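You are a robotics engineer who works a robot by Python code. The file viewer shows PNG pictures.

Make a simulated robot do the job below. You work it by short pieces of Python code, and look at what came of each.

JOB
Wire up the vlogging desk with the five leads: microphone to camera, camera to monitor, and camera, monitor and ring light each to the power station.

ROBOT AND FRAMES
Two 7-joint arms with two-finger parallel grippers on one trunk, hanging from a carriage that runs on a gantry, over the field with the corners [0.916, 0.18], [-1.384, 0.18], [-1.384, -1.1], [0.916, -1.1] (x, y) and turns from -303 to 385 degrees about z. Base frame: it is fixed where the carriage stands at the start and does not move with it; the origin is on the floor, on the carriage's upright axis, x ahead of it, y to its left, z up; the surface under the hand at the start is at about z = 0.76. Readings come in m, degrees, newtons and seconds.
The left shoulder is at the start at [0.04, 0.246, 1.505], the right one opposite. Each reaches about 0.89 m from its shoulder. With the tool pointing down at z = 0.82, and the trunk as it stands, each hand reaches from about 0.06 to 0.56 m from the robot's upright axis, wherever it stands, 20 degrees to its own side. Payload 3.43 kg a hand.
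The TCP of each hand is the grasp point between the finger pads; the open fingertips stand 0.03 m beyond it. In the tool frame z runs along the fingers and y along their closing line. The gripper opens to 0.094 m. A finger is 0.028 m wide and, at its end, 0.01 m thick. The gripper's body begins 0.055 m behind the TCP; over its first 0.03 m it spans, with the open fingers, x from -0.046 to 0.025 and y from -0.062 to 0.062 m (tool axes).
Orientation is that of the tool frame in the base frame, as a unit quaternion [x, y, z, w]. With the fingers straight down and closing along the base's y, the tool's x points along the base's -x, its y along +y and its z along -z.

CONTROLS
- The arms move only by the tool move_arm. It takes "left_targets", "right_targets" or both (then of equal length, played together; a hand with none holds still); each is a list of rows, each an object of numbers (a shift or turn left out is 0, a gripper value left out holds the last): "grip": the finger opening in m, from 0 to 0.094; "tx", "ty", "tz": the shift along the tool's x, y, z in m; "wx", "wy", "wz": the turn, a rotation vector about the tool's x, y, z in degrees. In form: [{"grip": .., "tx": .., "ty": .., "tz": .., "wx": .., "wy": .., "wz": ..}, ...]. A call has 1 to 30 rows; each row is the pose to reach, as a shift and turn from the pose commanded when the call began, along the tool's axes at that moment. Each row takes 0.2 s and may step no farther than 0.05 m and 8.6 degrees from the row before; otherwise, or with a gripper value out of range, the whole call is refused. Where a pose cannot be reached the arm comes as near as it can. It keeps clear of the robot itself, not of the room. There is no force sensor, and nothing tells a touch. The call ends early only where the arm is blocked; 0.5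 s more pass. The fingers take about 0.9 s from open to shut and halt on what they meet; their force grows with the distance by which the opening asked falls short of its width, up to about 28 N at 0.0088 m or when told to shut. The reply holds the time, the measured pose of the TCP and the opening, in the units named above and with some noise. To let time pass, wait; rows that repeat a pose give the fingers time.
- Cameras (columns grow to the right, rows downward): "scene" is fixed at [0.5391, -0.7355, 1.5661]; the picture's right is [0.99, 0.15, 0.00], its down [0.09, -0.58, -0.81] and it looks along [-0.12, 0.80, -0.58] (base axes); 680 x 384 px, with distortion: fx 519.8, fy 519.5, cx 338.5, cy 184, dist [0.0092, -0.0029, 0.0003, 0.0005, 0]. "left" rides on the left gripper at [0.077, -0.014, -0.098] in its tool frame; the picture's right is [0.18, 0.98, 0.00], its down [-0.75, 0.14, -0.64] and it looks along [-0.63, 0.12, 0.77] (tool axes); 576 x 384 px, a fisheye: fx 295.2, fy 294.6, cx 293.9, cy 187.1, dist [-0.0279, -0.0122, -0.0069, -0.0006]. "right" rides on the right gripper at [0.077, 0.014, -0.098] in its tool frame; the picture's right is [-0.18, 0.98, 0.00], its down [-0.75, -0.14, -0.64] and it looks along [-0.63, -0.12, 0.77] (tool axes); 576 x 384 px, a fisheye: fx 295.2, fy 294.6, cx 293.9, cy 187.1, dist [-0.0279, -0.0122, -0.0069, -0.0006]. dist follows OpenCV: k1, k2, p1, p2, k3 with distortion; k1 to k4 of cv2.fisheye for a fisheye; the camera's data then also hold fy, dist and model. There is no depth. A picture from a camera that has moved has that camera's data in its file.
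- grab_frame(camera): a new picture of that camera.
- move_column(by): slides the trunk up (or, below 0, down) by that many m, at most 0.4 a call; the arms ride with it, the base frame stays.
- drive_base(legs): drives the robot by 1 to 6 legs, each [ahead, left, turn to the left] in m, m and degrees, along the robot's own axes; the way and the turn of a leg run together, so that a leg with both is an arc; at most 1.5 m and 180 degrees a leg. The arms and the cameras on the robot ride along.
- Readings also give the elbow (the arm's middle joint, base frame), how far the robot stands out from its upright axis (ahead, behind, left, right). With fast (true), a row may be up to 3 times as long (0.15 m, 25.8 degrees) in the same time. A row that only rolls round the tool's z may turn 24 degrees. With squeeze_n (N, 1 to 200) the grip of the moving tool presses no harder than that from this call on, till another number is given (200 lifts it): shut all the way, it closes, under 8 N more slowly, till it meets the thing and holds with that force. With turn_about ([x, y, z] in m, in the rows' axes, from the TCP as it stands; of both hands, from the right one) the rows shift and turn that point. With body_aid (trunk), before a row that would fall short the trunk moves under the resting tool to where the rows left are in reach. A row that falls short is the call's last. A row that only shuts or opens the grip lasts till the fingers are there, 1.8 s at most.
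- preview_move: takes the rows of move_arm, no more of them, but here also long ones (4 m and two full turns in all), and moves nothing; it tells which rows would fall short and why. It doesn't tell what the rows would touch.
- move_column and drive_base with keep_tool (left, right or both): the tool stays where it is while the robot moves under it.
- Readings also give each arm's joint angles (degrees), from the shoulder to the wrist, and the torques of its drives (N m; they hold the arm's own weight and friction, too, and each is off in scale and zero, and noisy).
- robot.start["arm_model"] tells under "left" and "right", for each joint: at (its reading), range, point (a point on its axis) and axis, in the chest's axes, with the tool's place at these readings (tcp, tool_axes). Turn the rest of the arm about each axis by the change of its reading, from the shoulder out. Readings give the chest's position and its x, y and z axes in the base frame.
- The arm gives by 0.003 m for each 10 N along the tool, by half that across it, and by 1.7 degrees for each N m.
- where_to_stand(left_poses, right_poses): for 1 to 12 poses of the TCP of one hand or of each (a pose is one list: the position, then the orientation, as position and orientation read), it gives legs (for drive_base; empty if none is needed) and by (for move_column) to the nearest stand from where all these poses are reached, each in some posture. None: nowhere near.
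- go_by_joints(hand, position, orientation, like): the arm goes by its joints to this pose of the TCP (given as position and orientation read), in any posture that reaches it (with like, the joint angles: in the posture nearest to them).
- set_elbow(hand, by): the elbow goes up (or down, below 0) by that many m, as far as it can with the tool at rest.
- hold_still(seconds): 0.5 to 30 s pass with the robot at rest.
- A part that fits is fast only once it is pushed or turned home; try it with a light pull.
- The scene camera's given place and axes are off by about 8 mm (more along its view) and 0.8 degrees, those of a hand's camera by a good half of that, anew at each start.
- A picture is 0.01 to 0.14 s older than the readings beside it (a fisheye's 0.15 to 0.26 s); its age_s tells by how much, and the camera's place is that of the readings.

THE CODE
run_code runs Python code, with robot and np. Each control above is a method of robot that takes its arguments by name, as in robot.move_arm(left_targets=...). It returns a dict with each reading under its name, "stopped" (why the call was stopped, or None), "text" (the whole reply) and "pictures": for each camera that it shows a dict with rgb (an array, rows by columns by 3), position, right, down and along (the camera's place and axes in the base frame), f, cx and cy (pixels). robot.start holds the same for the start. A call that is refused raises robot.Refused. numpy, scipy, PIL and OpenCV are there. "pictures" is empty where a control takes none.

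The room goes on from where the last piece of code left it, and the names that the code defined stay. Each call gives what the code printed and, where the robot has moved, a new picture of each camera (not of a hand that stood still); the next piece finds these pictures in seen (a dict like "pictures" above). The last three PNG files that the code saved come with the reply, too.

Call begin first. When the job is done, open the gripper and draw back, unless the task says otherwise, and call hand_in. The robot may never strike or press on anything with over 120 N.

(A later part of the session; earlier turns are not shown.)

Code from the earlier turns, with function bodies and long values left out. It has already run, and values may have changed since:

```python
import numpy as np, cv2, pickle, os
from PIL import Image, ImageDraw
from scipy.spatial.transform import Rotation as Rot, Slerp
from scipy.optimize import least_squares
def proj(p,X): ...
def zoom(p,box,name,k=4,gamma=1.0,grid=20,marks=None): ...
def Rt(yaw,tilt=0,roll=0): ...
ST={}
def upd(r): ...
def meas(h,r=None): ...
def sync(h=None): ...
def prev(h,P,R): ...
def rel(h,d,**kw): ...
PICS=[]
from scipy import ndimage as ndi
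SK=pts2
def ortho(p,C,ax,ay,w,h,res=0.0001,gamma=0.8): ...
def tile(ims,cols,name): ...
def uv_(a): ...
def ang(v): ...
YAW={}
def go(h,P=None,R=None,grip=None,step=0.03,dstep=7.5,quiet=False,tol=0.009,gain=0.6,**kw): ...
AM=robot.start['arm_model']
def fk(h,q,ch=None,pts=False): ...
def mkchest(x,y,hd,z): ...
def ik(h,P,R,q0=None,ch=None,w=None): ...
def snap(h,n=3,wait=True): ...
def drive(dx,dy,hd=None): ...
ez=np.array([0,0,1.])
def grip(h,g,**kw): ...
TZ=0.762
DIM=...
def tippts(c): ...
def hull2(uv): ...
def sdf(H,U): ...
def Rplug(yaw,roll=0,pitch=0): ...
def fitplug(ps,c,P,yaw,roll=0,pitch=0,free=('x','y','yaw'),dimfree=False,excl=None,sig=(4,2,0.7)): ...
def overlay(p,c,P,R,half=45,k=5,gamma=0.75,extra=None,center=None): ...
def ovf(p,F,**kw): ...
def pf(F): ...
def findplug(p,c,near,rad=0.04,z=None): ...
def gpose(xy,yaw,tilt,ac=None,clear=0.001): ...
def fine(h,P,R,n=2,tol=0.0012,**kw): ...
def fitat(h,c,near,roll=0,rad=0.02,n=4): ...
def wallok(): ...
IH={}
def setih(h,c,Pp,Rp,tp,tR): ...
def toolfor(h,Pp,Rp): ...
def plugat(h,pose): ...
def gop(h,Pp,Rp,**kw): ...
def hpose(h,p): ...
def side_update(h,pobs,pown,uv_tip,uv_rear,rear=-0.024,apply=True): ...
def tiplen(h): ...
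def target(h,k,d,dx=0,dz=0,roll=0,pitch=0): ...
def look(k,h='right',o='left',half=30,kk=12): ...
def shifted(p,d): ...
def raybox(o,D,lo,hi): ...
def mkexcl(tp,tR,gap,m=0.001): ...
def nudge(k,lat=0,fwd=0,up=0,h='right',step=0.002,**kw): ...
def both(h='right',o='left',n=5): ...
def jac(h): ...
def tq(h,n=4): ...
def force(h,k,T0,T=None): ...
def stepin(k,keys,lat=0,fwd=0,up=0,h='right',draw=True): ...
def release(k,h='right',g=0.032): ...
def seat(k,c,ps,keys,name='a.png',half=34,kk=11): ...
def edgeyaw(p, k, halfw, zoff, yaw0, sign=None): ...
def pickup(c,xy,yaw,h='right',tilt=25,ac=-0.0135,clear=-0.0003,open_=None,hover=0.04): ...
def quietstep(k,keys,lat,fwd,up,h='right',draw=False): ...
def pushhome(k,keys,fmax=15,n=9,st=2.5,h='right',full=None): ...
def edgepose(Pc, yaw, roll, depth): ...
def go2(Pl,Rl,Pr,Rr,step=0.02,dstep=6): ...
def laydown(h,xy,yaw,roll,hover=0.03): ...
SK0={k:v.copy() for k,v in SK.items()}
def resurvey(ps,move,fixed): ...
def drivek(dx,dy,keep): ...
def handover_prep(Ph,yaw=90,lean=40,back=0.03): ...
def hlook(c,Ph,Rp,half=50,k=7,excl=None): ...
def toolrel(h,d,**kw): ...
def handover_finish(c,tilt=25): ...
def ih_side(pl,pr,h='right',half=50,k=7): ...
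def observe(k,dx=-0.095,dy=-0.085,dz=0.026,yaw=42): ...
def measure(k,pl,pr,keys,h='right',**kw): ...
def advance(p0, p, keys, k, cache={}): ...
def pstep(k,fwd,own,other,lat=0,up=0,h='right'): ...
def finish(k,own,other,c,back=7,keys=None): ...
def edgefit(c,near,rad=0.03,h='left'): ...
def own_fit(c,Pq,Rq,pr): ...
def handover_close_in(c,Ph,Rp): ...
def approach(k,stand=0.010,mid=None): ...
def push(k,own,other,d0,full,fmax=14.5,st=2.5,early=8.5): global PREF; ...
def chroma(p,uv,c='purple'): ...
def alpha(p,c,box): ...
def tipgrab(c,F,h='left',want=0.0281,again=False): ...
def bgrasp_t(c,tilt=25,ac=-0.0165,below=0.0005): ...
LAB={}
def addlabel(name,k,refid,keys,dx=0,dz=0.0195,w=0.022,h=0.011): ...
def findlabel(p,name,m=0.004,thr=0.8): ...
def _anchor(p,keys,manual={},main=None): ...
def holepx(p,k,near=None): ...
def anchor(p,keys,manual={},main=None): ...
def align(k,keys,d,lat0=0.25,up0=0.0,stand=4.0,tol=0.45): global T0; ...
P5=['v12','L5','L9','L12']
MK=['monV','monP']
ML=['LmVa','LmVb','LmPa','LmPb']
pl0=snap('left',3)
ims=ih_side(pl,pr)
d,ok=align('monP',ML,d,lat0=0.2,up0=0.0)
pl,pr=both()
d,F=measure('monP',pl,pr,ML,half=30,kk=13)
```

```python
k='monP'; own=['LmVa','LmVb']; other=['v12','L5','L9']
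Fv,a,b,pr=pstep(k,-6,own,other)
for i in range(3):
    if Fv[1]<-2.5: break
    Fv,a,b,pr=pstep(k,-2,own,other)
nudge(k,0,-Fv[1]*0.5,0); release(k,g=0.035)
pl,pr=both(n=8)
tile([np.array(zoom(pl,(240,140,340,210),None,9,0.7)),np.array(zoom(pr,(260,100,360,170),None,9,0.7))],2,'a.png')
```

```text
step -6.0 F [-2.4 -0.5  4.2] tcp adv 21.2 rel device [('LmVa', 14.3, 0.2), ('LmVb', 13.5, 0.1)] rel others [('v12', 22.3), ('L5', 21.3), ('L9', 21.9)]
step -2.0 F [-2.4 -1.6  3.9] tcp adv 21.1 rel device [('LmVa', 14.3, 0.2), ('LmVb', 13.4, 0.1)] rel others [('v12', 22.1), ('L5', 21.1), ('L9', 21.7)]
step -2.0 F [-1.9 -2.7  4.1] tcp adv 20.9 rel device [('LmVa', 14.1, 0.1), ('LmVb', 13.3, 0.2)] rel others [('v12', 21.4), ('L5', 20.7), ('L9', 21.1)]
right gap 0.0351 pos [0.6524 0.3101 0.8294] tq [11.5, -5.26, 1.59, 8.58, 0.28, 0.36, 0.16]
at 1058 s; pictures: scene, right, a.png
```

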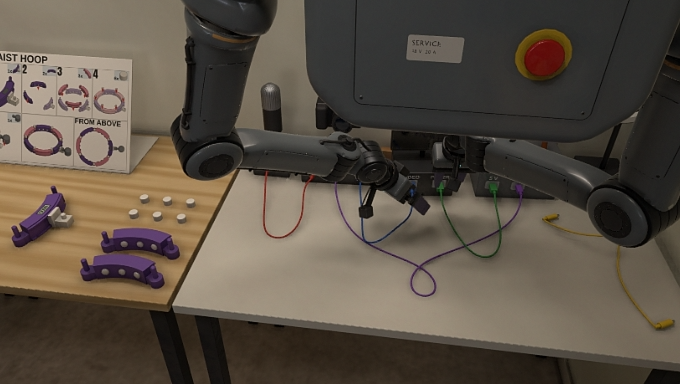

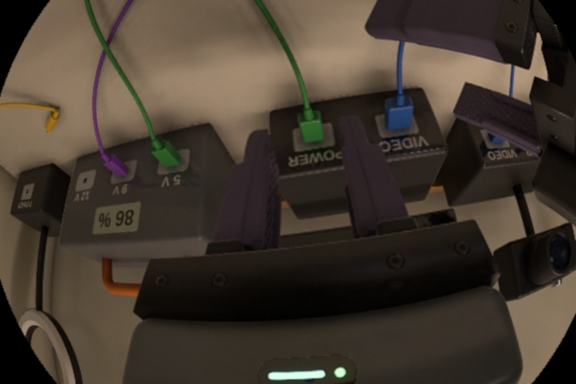

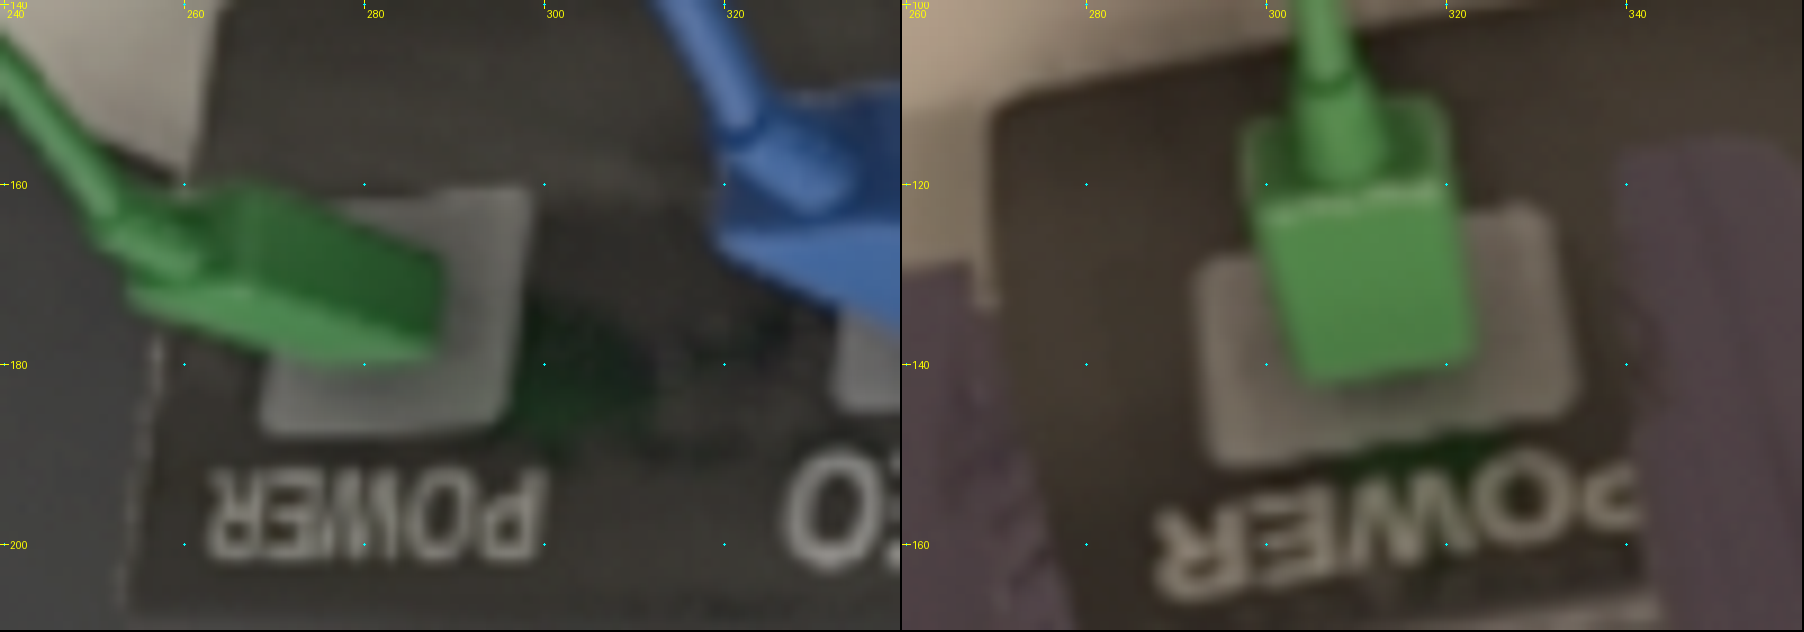

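```python
MG=['monV','monP']+ML
SKm={k:SK[k].copy() for k in MG}; Ym=YAW['monP']
def setmon(x):
    Rz=Rot.from_euler('z',x[2],degrees=True).as_matrix()
    for k in MG: SK[k]=SKm['monP']+Rz@(SKm[k]-SKm['monP'])+[x[0],x[1],0]
    for k in MK: YAW[k]=Ym+x[2]
    for k in ML: LAB[k]['e']=uv_(Ym+x[2]-90)
setmon([-0.0005,0.0095,1.2])
for q in(pl,pr):
    for n in ML+['L5','L9','LcVa','LcVb']: print(q['cam'],n,findlabel(q,n),proj(q,SK[n])[0].round(1))
```

```text
left LmVa [361.5892 195.3317] [363.5 196.1]
left LmVb [338.3859 195.5953] [340.1 196.3]
left LmPa [291.0803 196.1154] [292.  196.7]
left LmPb [269.6479 196.2778] [270.1 196.8]
left L5 [201.4332 195.3111] [201.4 195.8]
left L9 None [177.4 195.4]
left LcVa [533.2094 204.3535] [532.6 204.4]
left LcVb [507.4475 204.5695] [506.8 204.7]
right LmVa [413.8763 141.4178] [414.7 142.1]
right LmVb [390.8218 144.6893] [391.8 145.2]
right LmPa [331.9572 153.82  ] [333.3 153.8]
right LmPb [298.9629 159.4102] [300.2 159. ]
right L5 [170.2883 179.5871] [170.5 179.4]
right L9 [119.4624 188.4254] [119.6 188.4]
right LcVa None [508.9 152. ]
right LcVb None [494.4 153.5]
at 1058 s; pictures: none, as the robot has not moved
```

```python
O=[(i,n,findlabel(q,n)) for i,q in enumerate((pl,pr)) for n in ML+['L5','L9','LcVa','LcVb']]; O=[o for o in O if o[2] is not None]
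def ff(x):
    setmon(x[:3]); D=x[3:].reshape(2,6); qs=[shifted(q,d_) for q,d_ in zip((pl,pr),D)]
    return np.concatenate([(proj(qs[i],SK[n])[0]-u)/(0.15 if n in ML else 0.3) for i,n,u in O]+[(D/([.0007]*3+[.001]*3)).ravel()])
s=least_squares(ff,np.r_[-0.0005,0.0095,1.2,np.zeros(12)],x_scale=np.r_[1e-3,1e-3,1,[1e-3]*12]); ff(s.x)
print(s.x[:3],np.sqrt((s.fun**2).mean()),'from start mm',[(k,((SK[k]-SK0[k])*1000).round(1)) for k in MK],YAW['monP'],'start yaw',ang(SK0['monP']-SK0['monV'])+90)
D=s.x[3:].reshape(2,6); qs=[shifted(q,d_) for q,d_ in zip((pl,pr),D)]
F=fitplug(qs,'green',SK['monP']-uv_(YAW['monP'])*DIM['green'][0]/2,YAW['monP'],0,0,free=('x','y','z'),sig=(2,.7)); print('plug front rel. face',(F['P']+uv_(YAW['monP'])*DIM['green'][0]/2-SK['monP'])@Rplug(YAW['monP'])*1000)
qs5=[anchor(PICS[i],P5) for i in(322,323)]
F=fitplug(qs5,'green',SK['v5']-uv_(YAW['v5'])*DIM['green'][0]/2,YAW['v5'],0,0,free=('x','y','z'),sig=(2,.7)); print('v5 plug front rel. face',(F['P']+uv_(YAW['v5'])*DIM['green'][0]/2-SK['v5'])@Rplug(YAW['v5'])*1000)
seat('monP','green',[pl,pr],ML)
```

```text
[0.0006 0.0095 2.2017] 0.3559606899457129 from start mm [('monV', array([ 1.3, 18.7, -5.1])), ('monP', array([ 1.1, 19.5, -5.1]))] 98.16853234558454 start yaw 97.48170364787885
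plug front rel. face [-1.0718  0.9171  0.5592]
  anchor left ['v12', 'L5', 'L9', 'L12'] [ 0.6  0.3 -0. ] res [[0.3, -0.0], [-0.2, -0.1], [0.0, -0.1], [-0.0, 0.2]]
  anchor right ['v12', 'L5', 'L12'] [ 0.9 -0.9  0. ] res [[0.1, 0.0], [0.0, -0.1], [-0.1, 0.1]]
v5 plug front rel. face [-0.5257  0.1493  0.123 ]
  anchor left ['LmVa', 'LmVb', 'LmPa', 'LmPb'] [ 0.2 -0.   0.3] res [[-0.0, -0.1], [0.0, -0.0], [-0.0, 0.1], [0.0, 0.1]]
  anchor right ['LmVa', 'LmVb', 'LmPa', 'LmPb'] [ 0.  -0.  -0.1] res [[-0.0, -0.1], [-0.0, -0.0], [0.0, 0.1], [-0.0, -0.0]]
at 1058 s; pictures: a.png
```

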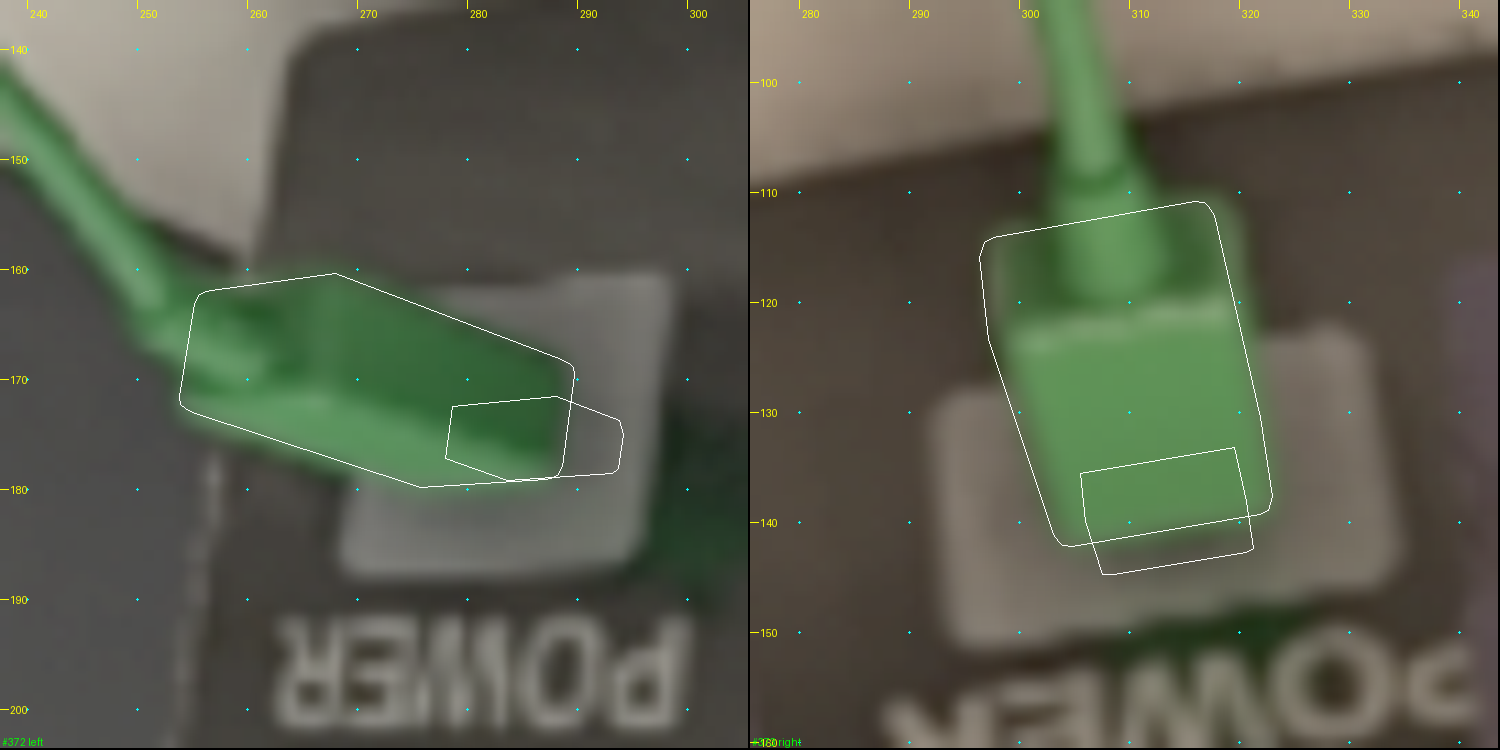

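```python
go('left',[0.53,0.19,0.89],Rt(50,35),quiet=True)
go('left',[0.50,0.13,0.94],Rt(70,15),quiet=True)
go('right',[0.72,0.18,0.94],Rt(90,15),grip=0.094,quiet=True)
go('right',[0.84,0.15,0.95],Rt(90,10),quiet=True)
drive(0.06,-0.10); wallok()
go('right',[0.98,0.12,0.95],Rt(70,0)); wallok(); pa=snap('right',5)
a=ortho(pa,np.array([1.0,0.13,TZ+0.003]),np.array([1.,0,0]),np.array([0,-1.,0]),0.36,0.48,0.0004,0.7)
Image.fromarray(a).save('a.png')
```

```text
base [0.6625, -0.283, 89.7] None L [0.561  0.0312 0.9391] R [0.9018 0.0551 0.9496] [0.376, 0.113, 0.422, 0.309]
  right side at 0.972 elbow [0.916, -0.3376, 1.1276]
right at [0.9803 0.1187 0.9487] err mm [ 0.3 -1.3 -1.3] deg [-0.1   0.35 -0.27] gap 0.0936 q [-3.4, 1.1, 7.3, 102.2, 11.4, -99.3, 1.3]
  right side at 1.042 elbow [0.9165, -0.2372, 1.1127]
at 1067 s; pictures: scene, right, left, a.png
```

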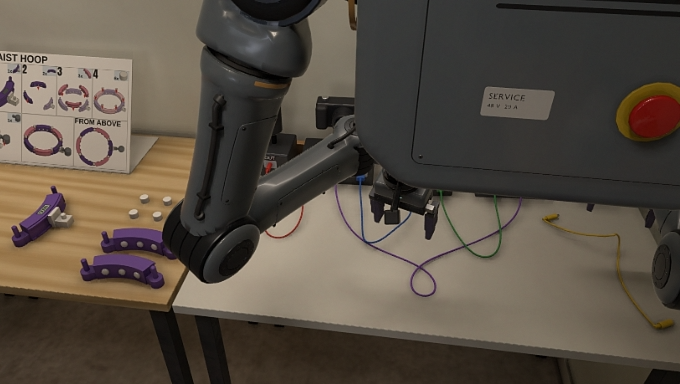

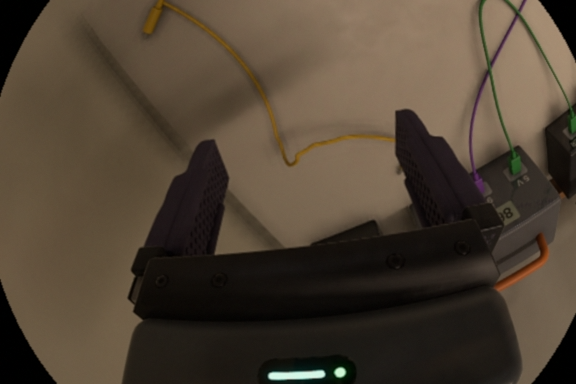

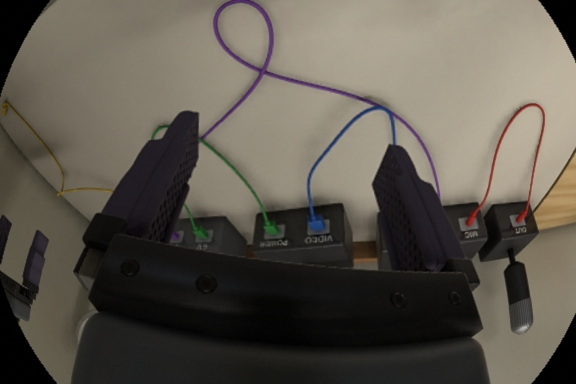

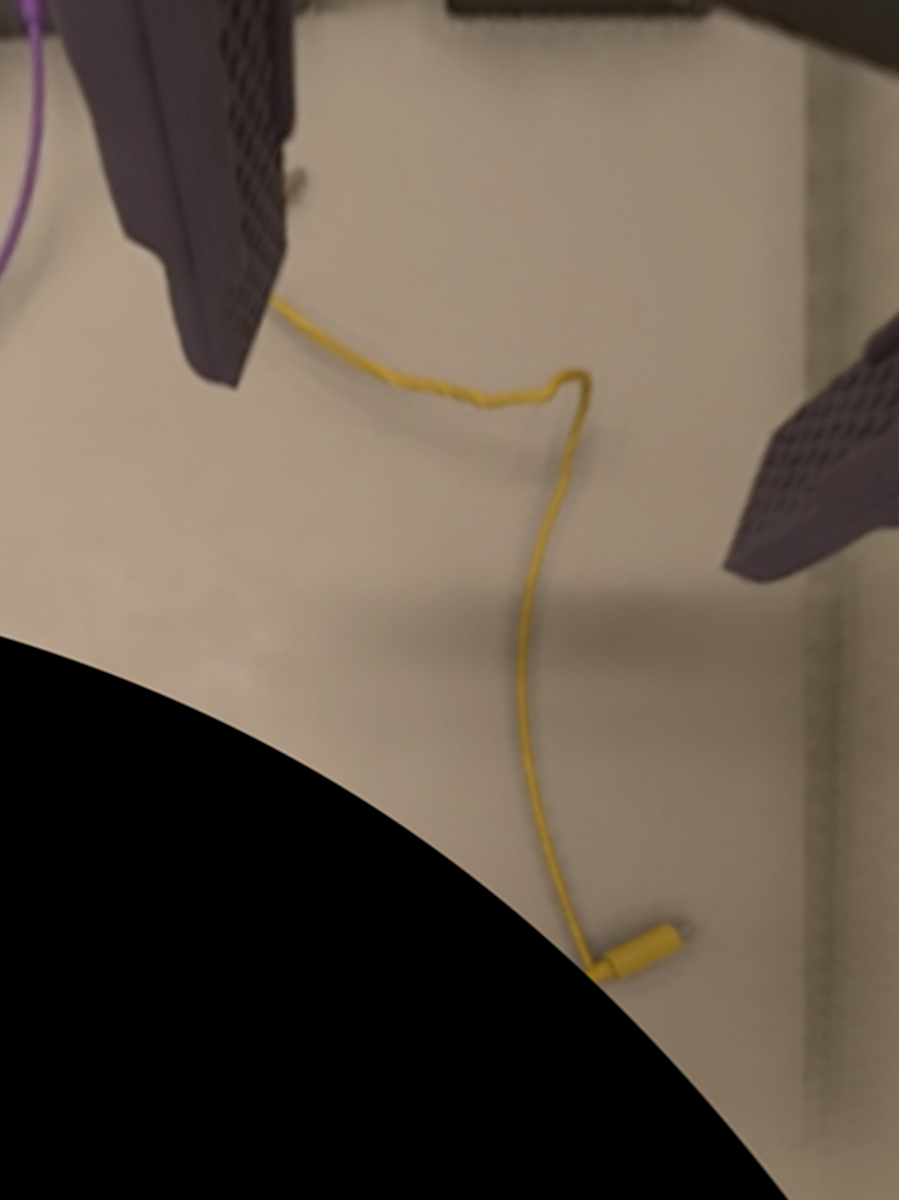

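```python
print(AM['left']['range'],AM['right']['range'])
def obspose(k,dx=-0.095,dy=-0.088,dz=0.03,yaw=42):
    return SK[k]+uv_(YAW[k]-90)*dx+uv_(YAW[k])*dy+ez*dz,Rt(yaw+YAW[k]-90,40)
Pr,Rr=SK['ring']+[0,-0.03,0.028],Rt(90,25)
Pl,Rl=obspose('ring')
for x,y,hd,z in[(0.68,-0.19,90,1.45),(0.72,-0.15,90,1.45),(0.75,-0.14,90,1.45),(0.75,-0.14,90,1.41),(0.72,-0.12,80,1.45),(0.72,-0.08,70,1.45),(0.68,-0.06,65,1.45),(0.72,-0.10,75,1.42),(0.68,-0.02,55,1.45)]:
    ch=mkchest(x,y,hd,z); ql,e1,e2=ik('left',Pl,Rl,ch=ch); qr,e3,e4=ik('right',Pr,Rr,ch=ch)
    print((x,y,hd,z),'L',ql.round(0),round(e1,1),round(e2,1),'R',qr.round(0),round(e3,1),round(e4,1),'elbowR',fk('right',qr,ch,True)[2][3].round(3))
P,R=gpose([1.078,-0.010],26,25); q,e1,e2=ik('right',P,R); print(q.round(0),e1,e2,fk('right',q,None,True)[2][3])
```

```text
[[-66.0, 170.0], [-23.0, 147.0], [-147.0, 147.0], [2.0, 144.0], [-84.0, 84.0], [-115.0, 115.0], [-172.0, 172.0]] [[-66.0, 170.0], [-23.0, 147.0], [-147.0, 147.0], [2.0, 144.0], [-84.0, 84.0], [-115.0, 115.0], [-172.0, 172.0]]
(0.68, -0.19, 90, 1.45) L [ 36. -18. -87.  34.  -6. -22.  52.] 40.9 1.7 R [  8.   8.  13.  66. -18. -49.   4.] 0.0 0.0 elbowR [ 0.982 -0.076  1.123]
(0.72, -0.15, 90, 1.45) L [ 26. -18. -72.  35.  -1. -24.  30.] 0.0 0.0 R [ -1.   7.   8.  77. -16. -51.   8.] 0.0 0.0 elbowR [ 1.012 -0.084  1.114]
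(0.75, -0.14, 90, 1.45) L [ 10. -18. -43.  48.   3. -28.  -7.] 0.0 0.0 R [ -3.   6.   4.  80. -12. -52.   9.] 0.0 0.0 elbowR [ 1.034 -0.088  1.112]
(0.75, -0.14, 90, 1.41) L [  5. -18. -40.  60.   5. -36. -14.] 0.0 0.0 R [ -5.   3.   8.  88. -13. -59.   6.] 0.0 0.0 elbowR [ 1.02  -0.097  1.071]
(0.72, -0.12, 80, 1.45) L [  5. -18. -35.  54.  10. -28. -12.] 0.0 0.0 R [  2.   3.   1.  75. -12. -52.   0.] 0.0 0.0 elbowR [ 0.995 -0.083  1.113]
(0.72, -0.08, 70, 1.45) L [ -6. -18. -27.  67.  15. -27. -21.] 0.0 0.0 R [  3.  -0.  -5.  74. -10. -52.  -6.] 0.0 0.0 elbowR [ 0.976 -0.08   1.113]
(0.68, -0.06, 65, 1.45) L [ -4. -18. -31.  63.  21. -26. -14.] 0.0 0.0 R [  5.  -2.  -2.  71. -14. -53. -11.] 0.0 0.0 elbowR [ 0.937 -0.067  1.116]
(0.72, -0.1, 75, 1.42) L [ -4. -18. -31.  69.  14. -33. -21.] 0.0 0.0 R [  1.  -0.  -0.  81. -12. -57.  -4.] 0.0 0.0 elbowR [ 0.977 -0.089  1.082]
(0.68, -0.02, 55, 1.45) L [-11. -18. -27.  72.  26. -24. -16.] 0.0 0.0 R [  6.  -5.  -6.  70. -13. -53. -17.] 0.0 0.0 elbowR [ 0.914 -0.057  1.117]
[-26.  13.  -4.  91.  25. -54.  52.] 0.0008419945623410673 0.00035532313456782005 [ 0.9794 -0.3627  1.1412]
at 1067 s; pictures: none, as the robot has not moved
```

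```python
drive(-0.02,-0.07)
go('right',[0.99,0.0,0.90],Rt(45,15),grip=0.06); wallok()
go('right',[1.03,-0.03,0.85],Rt(26,25),grip=0.06); wallok()
p,F=fitat('right','yellow',[1.078,-0.010],0,0.025)
tile([ovf(p,F,half=50,k=7)],1,'a.png')
```

```text
base [0.6417, -0.354, 89.7] None L [ 0.542  -0.0392  0.9393] R [0.9587 0.0497 0.9495] [0.455, 0.094, 0.422, 0.379]
right at [0.9915 0.0003 0.8998] err mm [ 1.5  0.3 -0.2] deg [-0.09 -0.09  0.05] gap 0.06 q [-17.2, 4.5, 1.9, 105.6, 25.1, -76.5, 19.3]
  right side at 1.033 elbow [0.9145, -0.3855, 1.1214]
right at [ 1.0317 -0.0296  0.8483] err mm [ 1.7  0.4 -1.7] deg [0.25 0.15 0.  ] gap 0.06 q [-19.0, 5.6, -1.8, 96.1, 39.5, -60.7, 30.2]
  right side at 1.070 elbow [0.9222, -0.3954, 1.1264]
yellow [ 1.0758 -0.01    0.7679] yaw 26.0 roll 0.0 pitch 0.0 dim [27.6 11.8 11.8] rms 0.243
at 1072 s; pictures: scene, right, left, a.png
```

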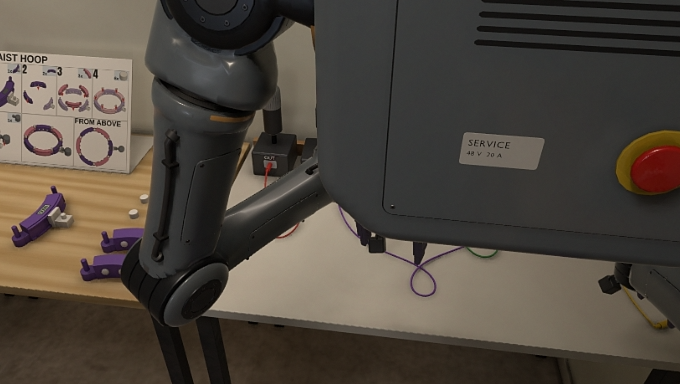

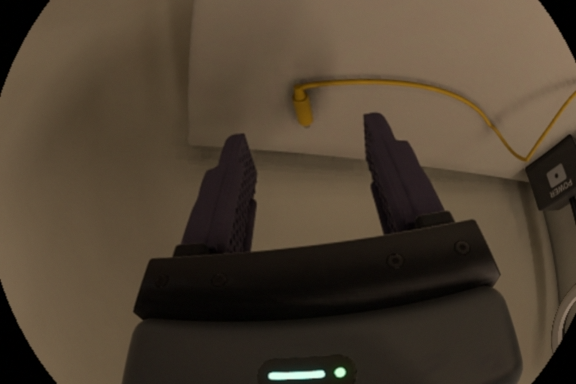

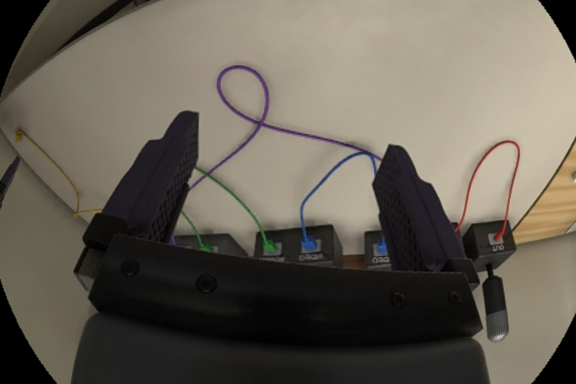

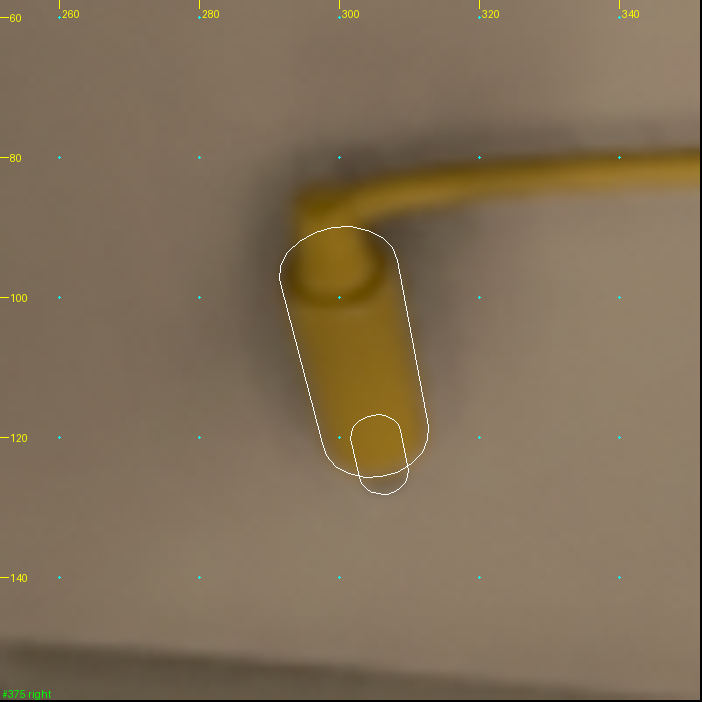

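```python
box=(270,65,340,140)
a0=alpha(p,'yellow',box)
print(p['rgb'][110,303],p['rgb'][110,280],p['rgb'][95,288],p['rgb'][110,320],p['rgb'][127,306])
_alpha0=alpha
def alpha(p,c,box):
    if c!='yellow': return _alpha0(p,c,box)
    x0,y0,x1,y1=box; a=p['rgb'][y0:y1,x0:x1].astype(float)
    kap={'left':0.82,'right':0.70,'scene':0.8}[p['cam']]
    s0=kap*(a[...,0]+a[...,1])/2-a[...,2]
    sm=ndi.gaussian_filter(s0,0.6); g=max(np.percentile(sm,99),3)
    ref=np.maximum(ndi.maximum_filter(sm,size=5)*0.9,0.3*g)
    return np.clip(s0/ref,0,1)
a1=alpha(p,'yellow',box)
F=fitplug([p],'yellow',F['P'],F['yaw'],0); pf(F)
im=lambda a:np.dstack([cv2.resize((a*255).astype(np.uint8),(700,700),interpolation=cv2.INTER_NEAREST)]*3)
tile([im(a0),im(a1),ovf(p,F,half=35,k=10)],3,'a.png')
```

```text
[108  75  12] [94 78 60] [72 60 45] [111  92  71] [94 76 52]
yellow [ 1.0757 -0.01    0.7679] yaw 25.9 roll 0.0 pitch 0.0 dim [27.6 11.8 11.8] rms 0.188
at 1072 s; pictures: none, as the robot has not moved
```

```python
import os
tile([im(a0),im(a1),ovf(p,F,half=35,k=10)],3,'c.png'); print(os.getcwd(),[(f,os.path.getsize(f)) for f in os.listdir('.') if f.endswith('.png')][:20])
```

```text
/workdir/runs/start0 [('a.png', 115684), ('c.png', 115684), ('b.png', 287025)]
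at 1072 s; pictures: none, as the robot has not moved
```

View /workdir/runs/start0/c.png

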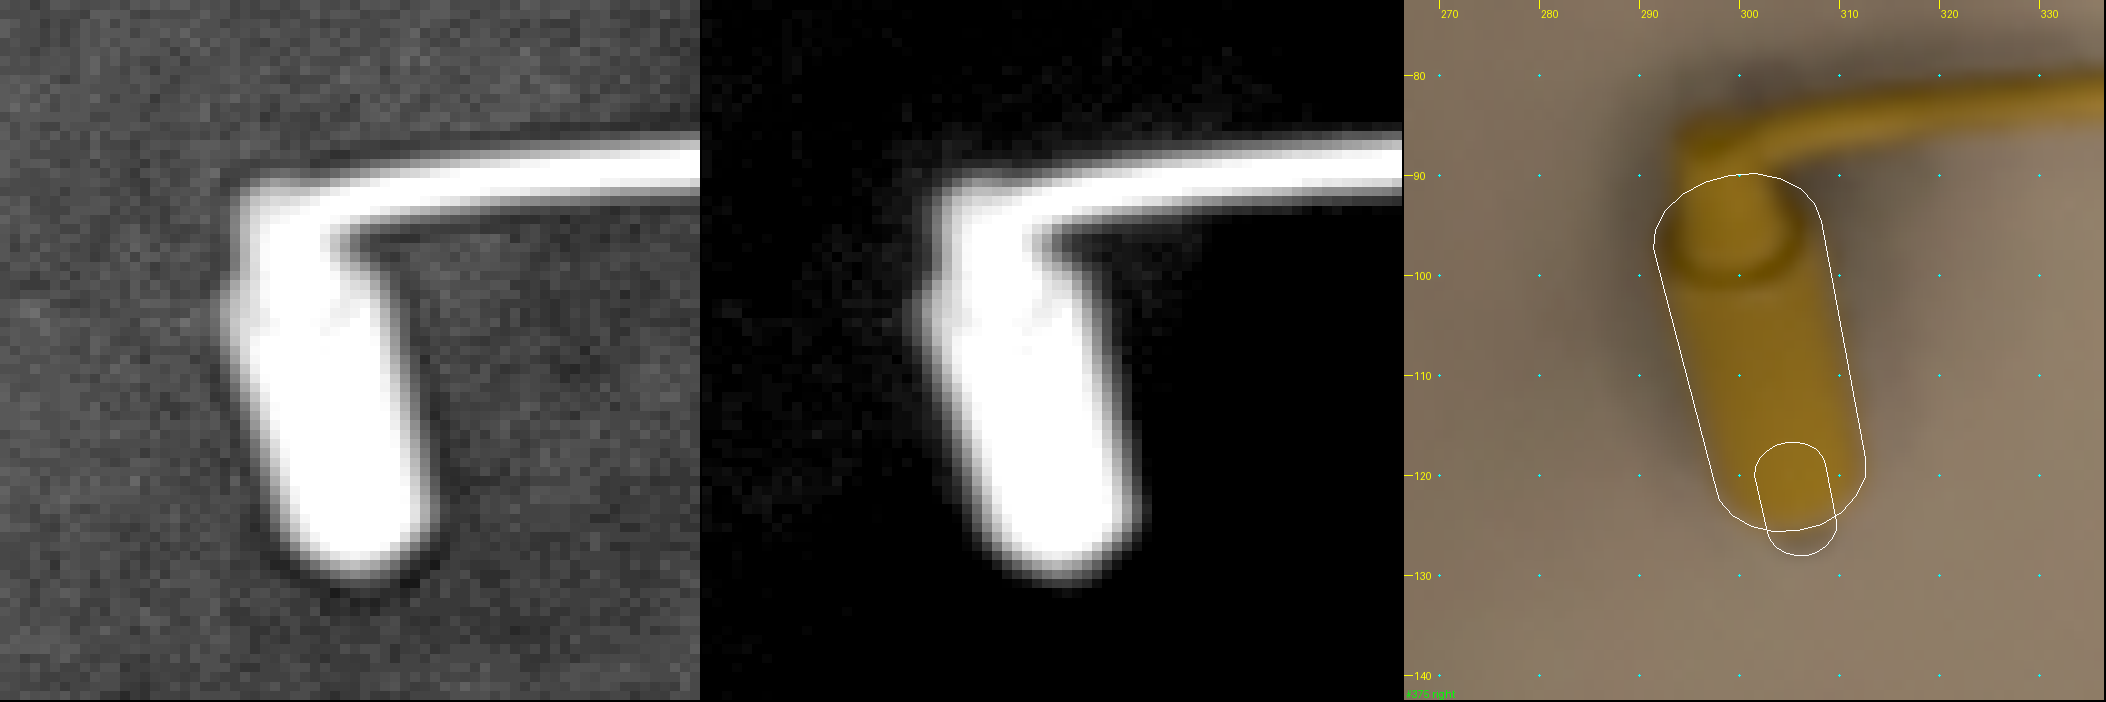

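```python
ims=pickup('yellow',F['P'][:2],F['yaw'],open_=0.027); wallok()
tile(ims,2,'a.png')
```

```text
yellow [ 1.0744 -0.0113  0.7679] yaw 26.2 roll 0.0 pitch 0.0 dim [27.6 11.8 11.8] rms 0.159
right fine [ 1.063  -0.0153  0.7943] [ 0.7  2.  -0.5] [-13.4, 3.5, 6.0, 82.3, 28.2, -52.4, 34.0]
yellow [ 1.0727 -0.0108  0.7679] yaw 26.0 roll 0.0 pitch 0.0 dim [27.6 11.8 11.8] rms 0.215
lateral offset 0.0007938058625166242 gap before 0.0267
right gap 0.0106 pos [ 1.063  -0.0154  0.7944] tq [4.6, 3.68, 1.72, 7.83, 0.44, 0.29, 0.12]
in hand [ 0.0021 -0.0006  0.0299]
  right side at 1.089 elbow [0.916, -0.3779, 1.1188]
at 1079 s; pictures: scene, right, a.png
```

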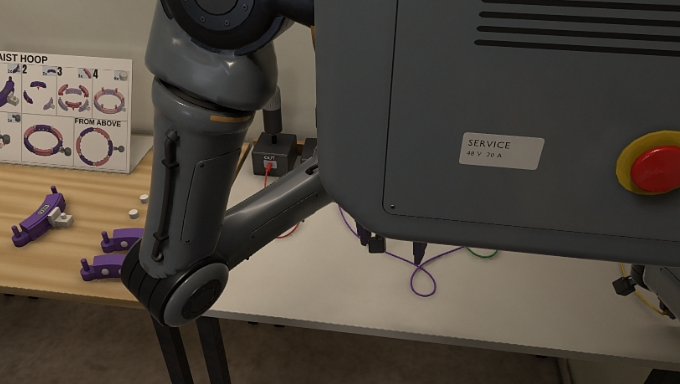

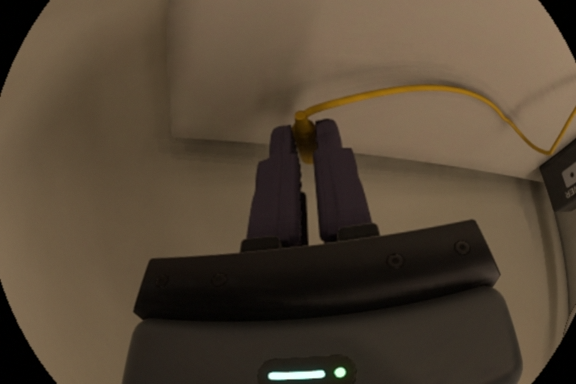

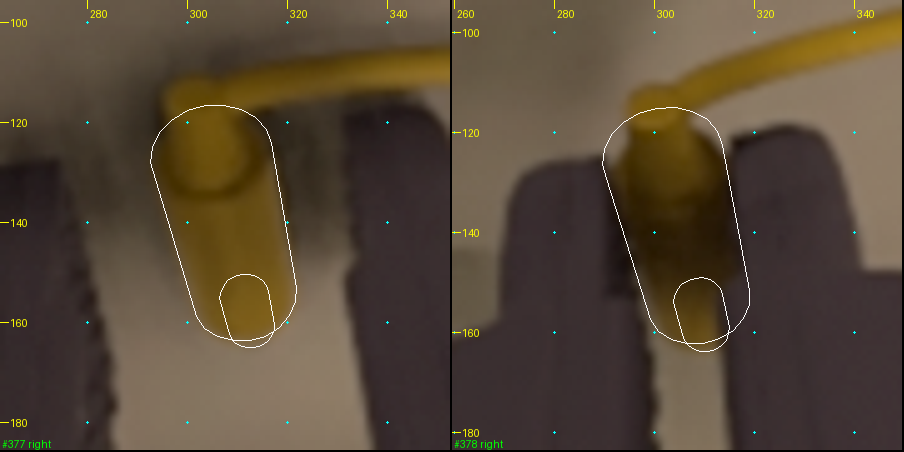

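```python
go('left',[0.50,-0.07,0.97],Rt(75,15),quiet=True)
go('right',[1.05,0.04,0.88],Rt(60,25),step=0.015,dstep=6); wallok()
go('right',[1.04,0.16,0.88],Rt(85,25),step=0.015,dstep=6); wallok()
drivek(0.02,0.17,'right'); wallok()
r=upd(robot.drive_base(legs=[[0,0,-22]],keep_tool='right')); upd(robot.hold_still(seconds=0.5)); sync(); print(ST['robot x, y, heading'],r['stopped'],meas('left')[0],meas('right')[0],ST['right_elbow'],ST['left_elbow'],ST['stands out'])
```

```text
right at [1.0505 0.0404 0.8793] err mm [ 0.5  0.4 -0.7] deg [-0.1  -0.14  0.08] gap 0.0107 q [-15.4, 6.1, 13.0, 97.8, -1.2, -60.3, 21.4]
  right side at 1.090 elbow [0.9323, -0.3758, 1.122]
right at [1.043  0.1615 0.88  ] err mm [3.  1.5 0. ] deg [ 0.18 -0.05 -0.07] gap 0.0107 q [4.4, 9.4, 16.0, 77.1, -22.8, -56.9, 11.6]
  right side at 1.088 elbow [0.9512, -0.2609, 1.1226]
base [0.6642, -0.1813, 89.2] None L [0.52   0.0988 0.9713] R [1.0428 0.158  0.8798] [0.372, 0.136, 0.394, 0.429]
  right side at 1.093 elbow [0.933, -0.2516, 1.1316]
[0.659, -0.1848, 67.0] None [0.6387 0.1316 0.9706] [1.0454 0.1563 0.8783] [0.9299, -0.2575, 1.1129] [0.3404, -0.1105, 1.1387] [0.49, 0.131, 0.393, 0.326]
at 1093 s; pictures: scene, right, left
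```

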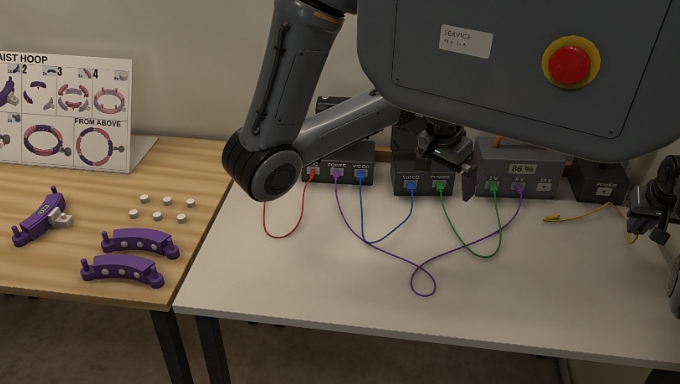

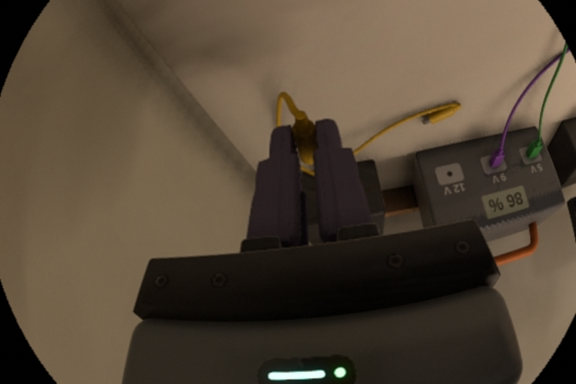

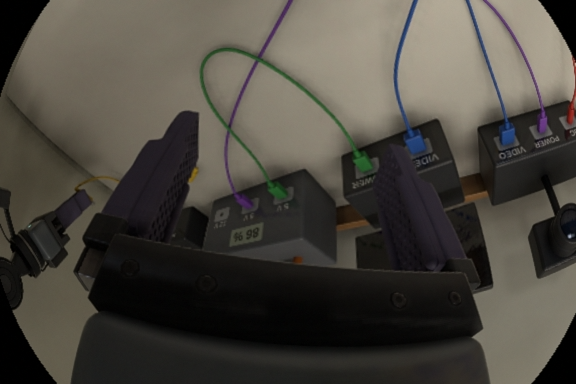

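```python
go('left',[0.64,0.08,0.97],Rt(50,20),quiet=True)
drivek(0.02,0.09,'right')
P=np.array([0.90,0.13,0.90]); R=Rt(20,40); print(prev('left',P,R))
go('left',[0.78,0.15,0.95],Rt(35,30),quiet=True)
go('left',P,R)
pl,pr=both(n=6)
zoom(pl,(130,20,450,250),'a.png',4,0.7)
q=snap('scene',2) if False else None
```

```text
base [0.6838, -0.0894, 67.1] None L [0.6598 0.1745 0.9707] R [1.0463 0.1597 0.8794] [0.4, 0.11, 0.554, 0.344]
every row is in reach
left at [0.8985 0.1283 0.9038] err mm [-1.5 -1.7  3.8] deg [ 0.2  -0.11  0.04] gap 0.094 q [35.3, 16.6, -107.2, 96.5, 11.8, -51.4, 56.0]
at 1101 s; pictures: scene, right, left, a.png
```

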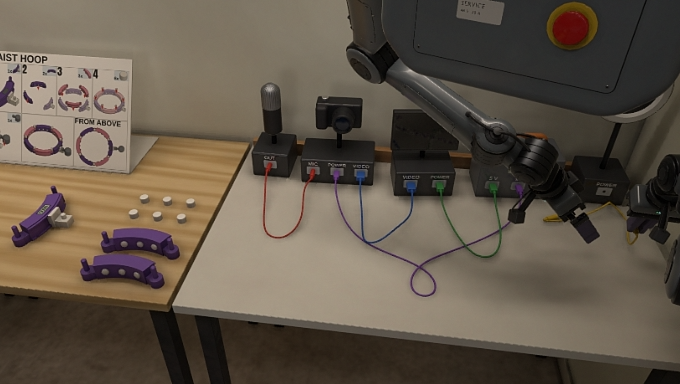

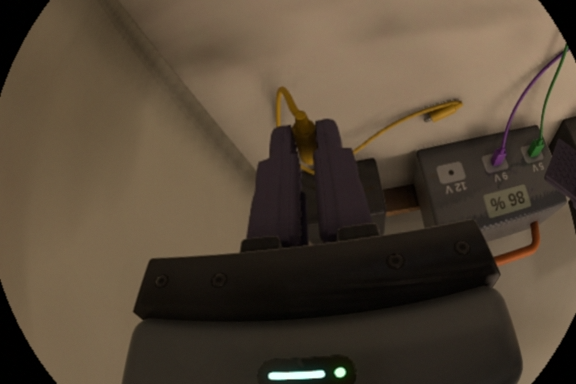

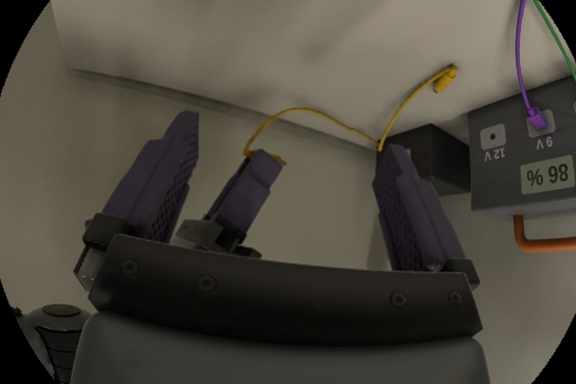

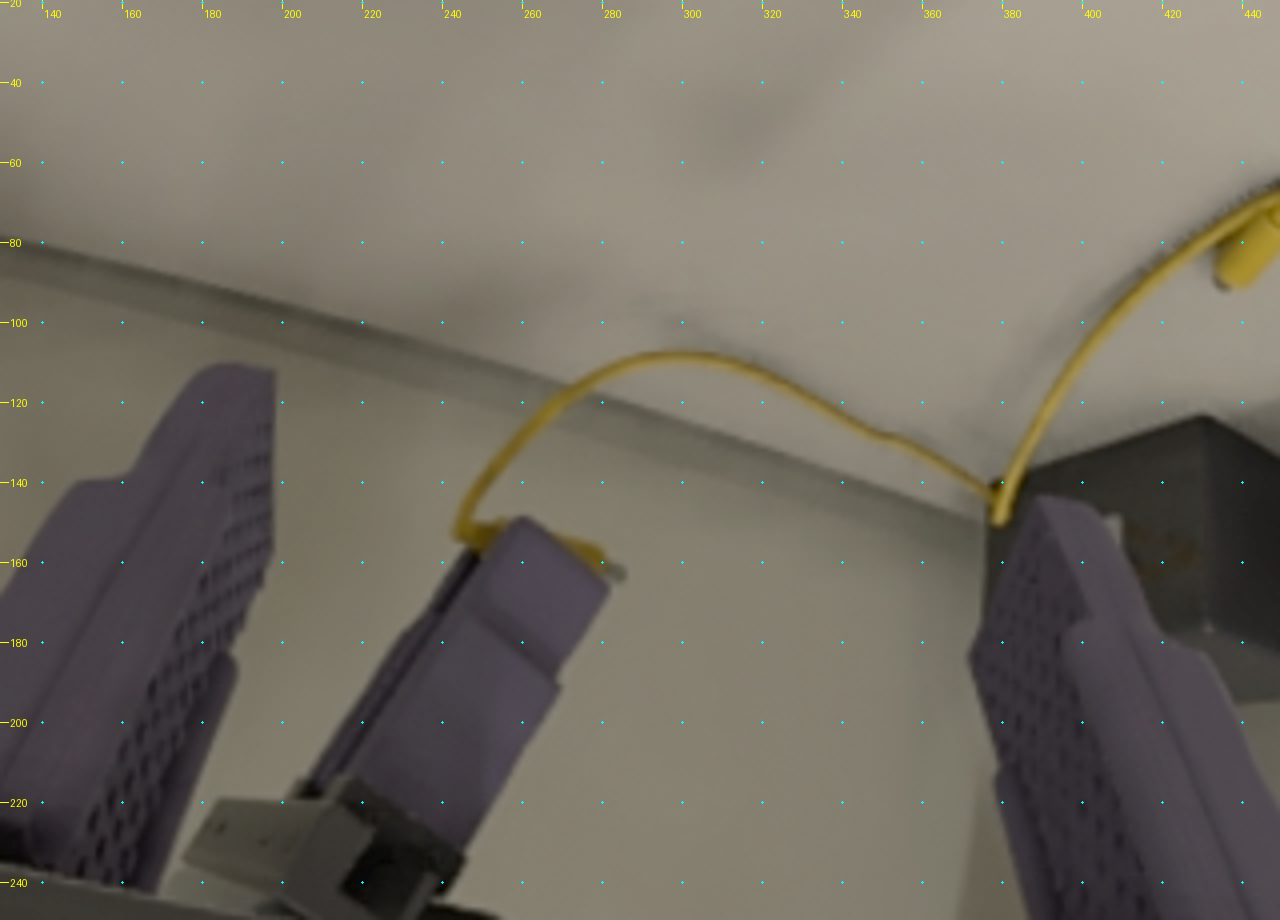

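```python
go('left',[0.78,0.15,0.95],Rt(35,30),quiet=True)
go('left',[0.66,0.15,0.97],Rt(50,20))
go('right',[1.01,0.09,0.86],Rt(80,25),step=0.015); wallok_=ST['right_elbow']; print(wallok_)
go('right',[0.93,0.06,0.84],Rt(75,25),step=0.015); print(ST['right_elbow'])
go('right',[0.89,0.07,0.825],Rt(75,25),step=0.015); print(ST['right_elbow'])
```

```text
left at [0.6619 0.1499 0.9707] err mm [ 1.9 -0.1  0.7] deg [ 0.12  0.24 -0.1 ] gap 0.094 q [14.4, 49.7, -85.5, 131.8, 5.3, -76.4, 65.6]
right at [1.0105 0.0893 0.8585] err mm [ 0.5 -0.7 -1.5] deg [ 0.08 -0.14  0.08] gap 0.0107 q [-34.0, 7.0, -1.7, 109.0, -11.5, -49.1, 3.8]
[0.9, -0.3177, 1.157]
right at [0.9296 0.0593 0.8409] err mm [-0.4 -0.7  0.9] deg [-0.53  0.02 -0.16] gap 0.0107 q [-40.4, 3.4, -15.1, 108.4, 12.6, -43.0, -6.3]
[0.8604, -0.337, 1.1752]
right at [0.8893 0.0689 0.8253] err mm [-0.7 -1.1  0.3] deg [ 0.11 -0.05 -0.23] gap 0.0107 q [-39.0, 0.4, -20.3, 103.6, 19.1, -39.0, -9.8]
[0.8438, -0.322, 1.1695]
at 1108 s; pictures: scene, right, left
```

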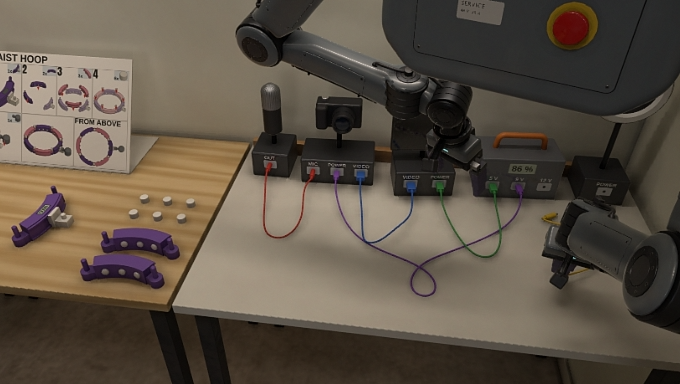

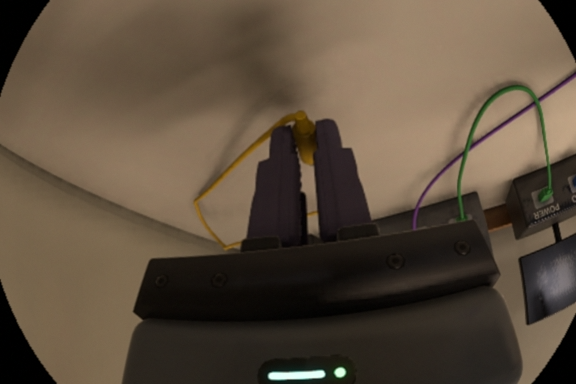

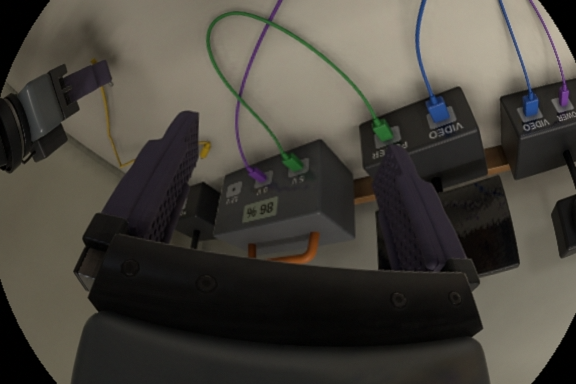

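```python
print(ST['left_elbow'])
P,R=gpose([0.875,0.07],75,25,-0.011,0.0003)
go('right',P+[0,0,0.012],R,step=0.01,quiet=True); fine('right',P,R,step=0.004); grip('right',0.024); upd(robot.hold_still(seconds=0.5))
rel('right',[0,0,0.05],step=0.01,quiet=True); p0=snap('right',3)
go('right',[0.96,0.20,0.92],Rt(70,10),grip=0.094); pa=snap('right',5)
a=ortho(pa,np.array([0.98,0.18,TZ+0.003]),np.array([1.,0,0]),np.array([0,-1.,0]),0.36,0.40,0.0004,0.7)
Image.fromarray(a).save('a.png'); zoom(p0,(200,40,400,200),'b.png',4,0.7)
```

```text
[0.2756, 0.1893, 1.2182]
right fine [0.8725 0.0606 0.7959] [0.3 1.2 0.5] [-38.2, -0.5, -21.0, 97.3, 18.8, -33.7, -8.5]
right gap 0.0246 pos [0.8712 0.0591 0.7957] tq [-4.23, -1.24, -0.28, 6.55, 0.26, 0.02, 0.17]
right at [0.9592 0.2001 0.9177] err mm [-0.8  0.1 -2.3] deg [-0.15  0.24 -0.18] gap 0.0939 q [-8.4, 3.0, -27.2, 102.9, 46.2, -83.0, -21.9]
at 1118 s; pictures: scene, right, a.png, b.png
```

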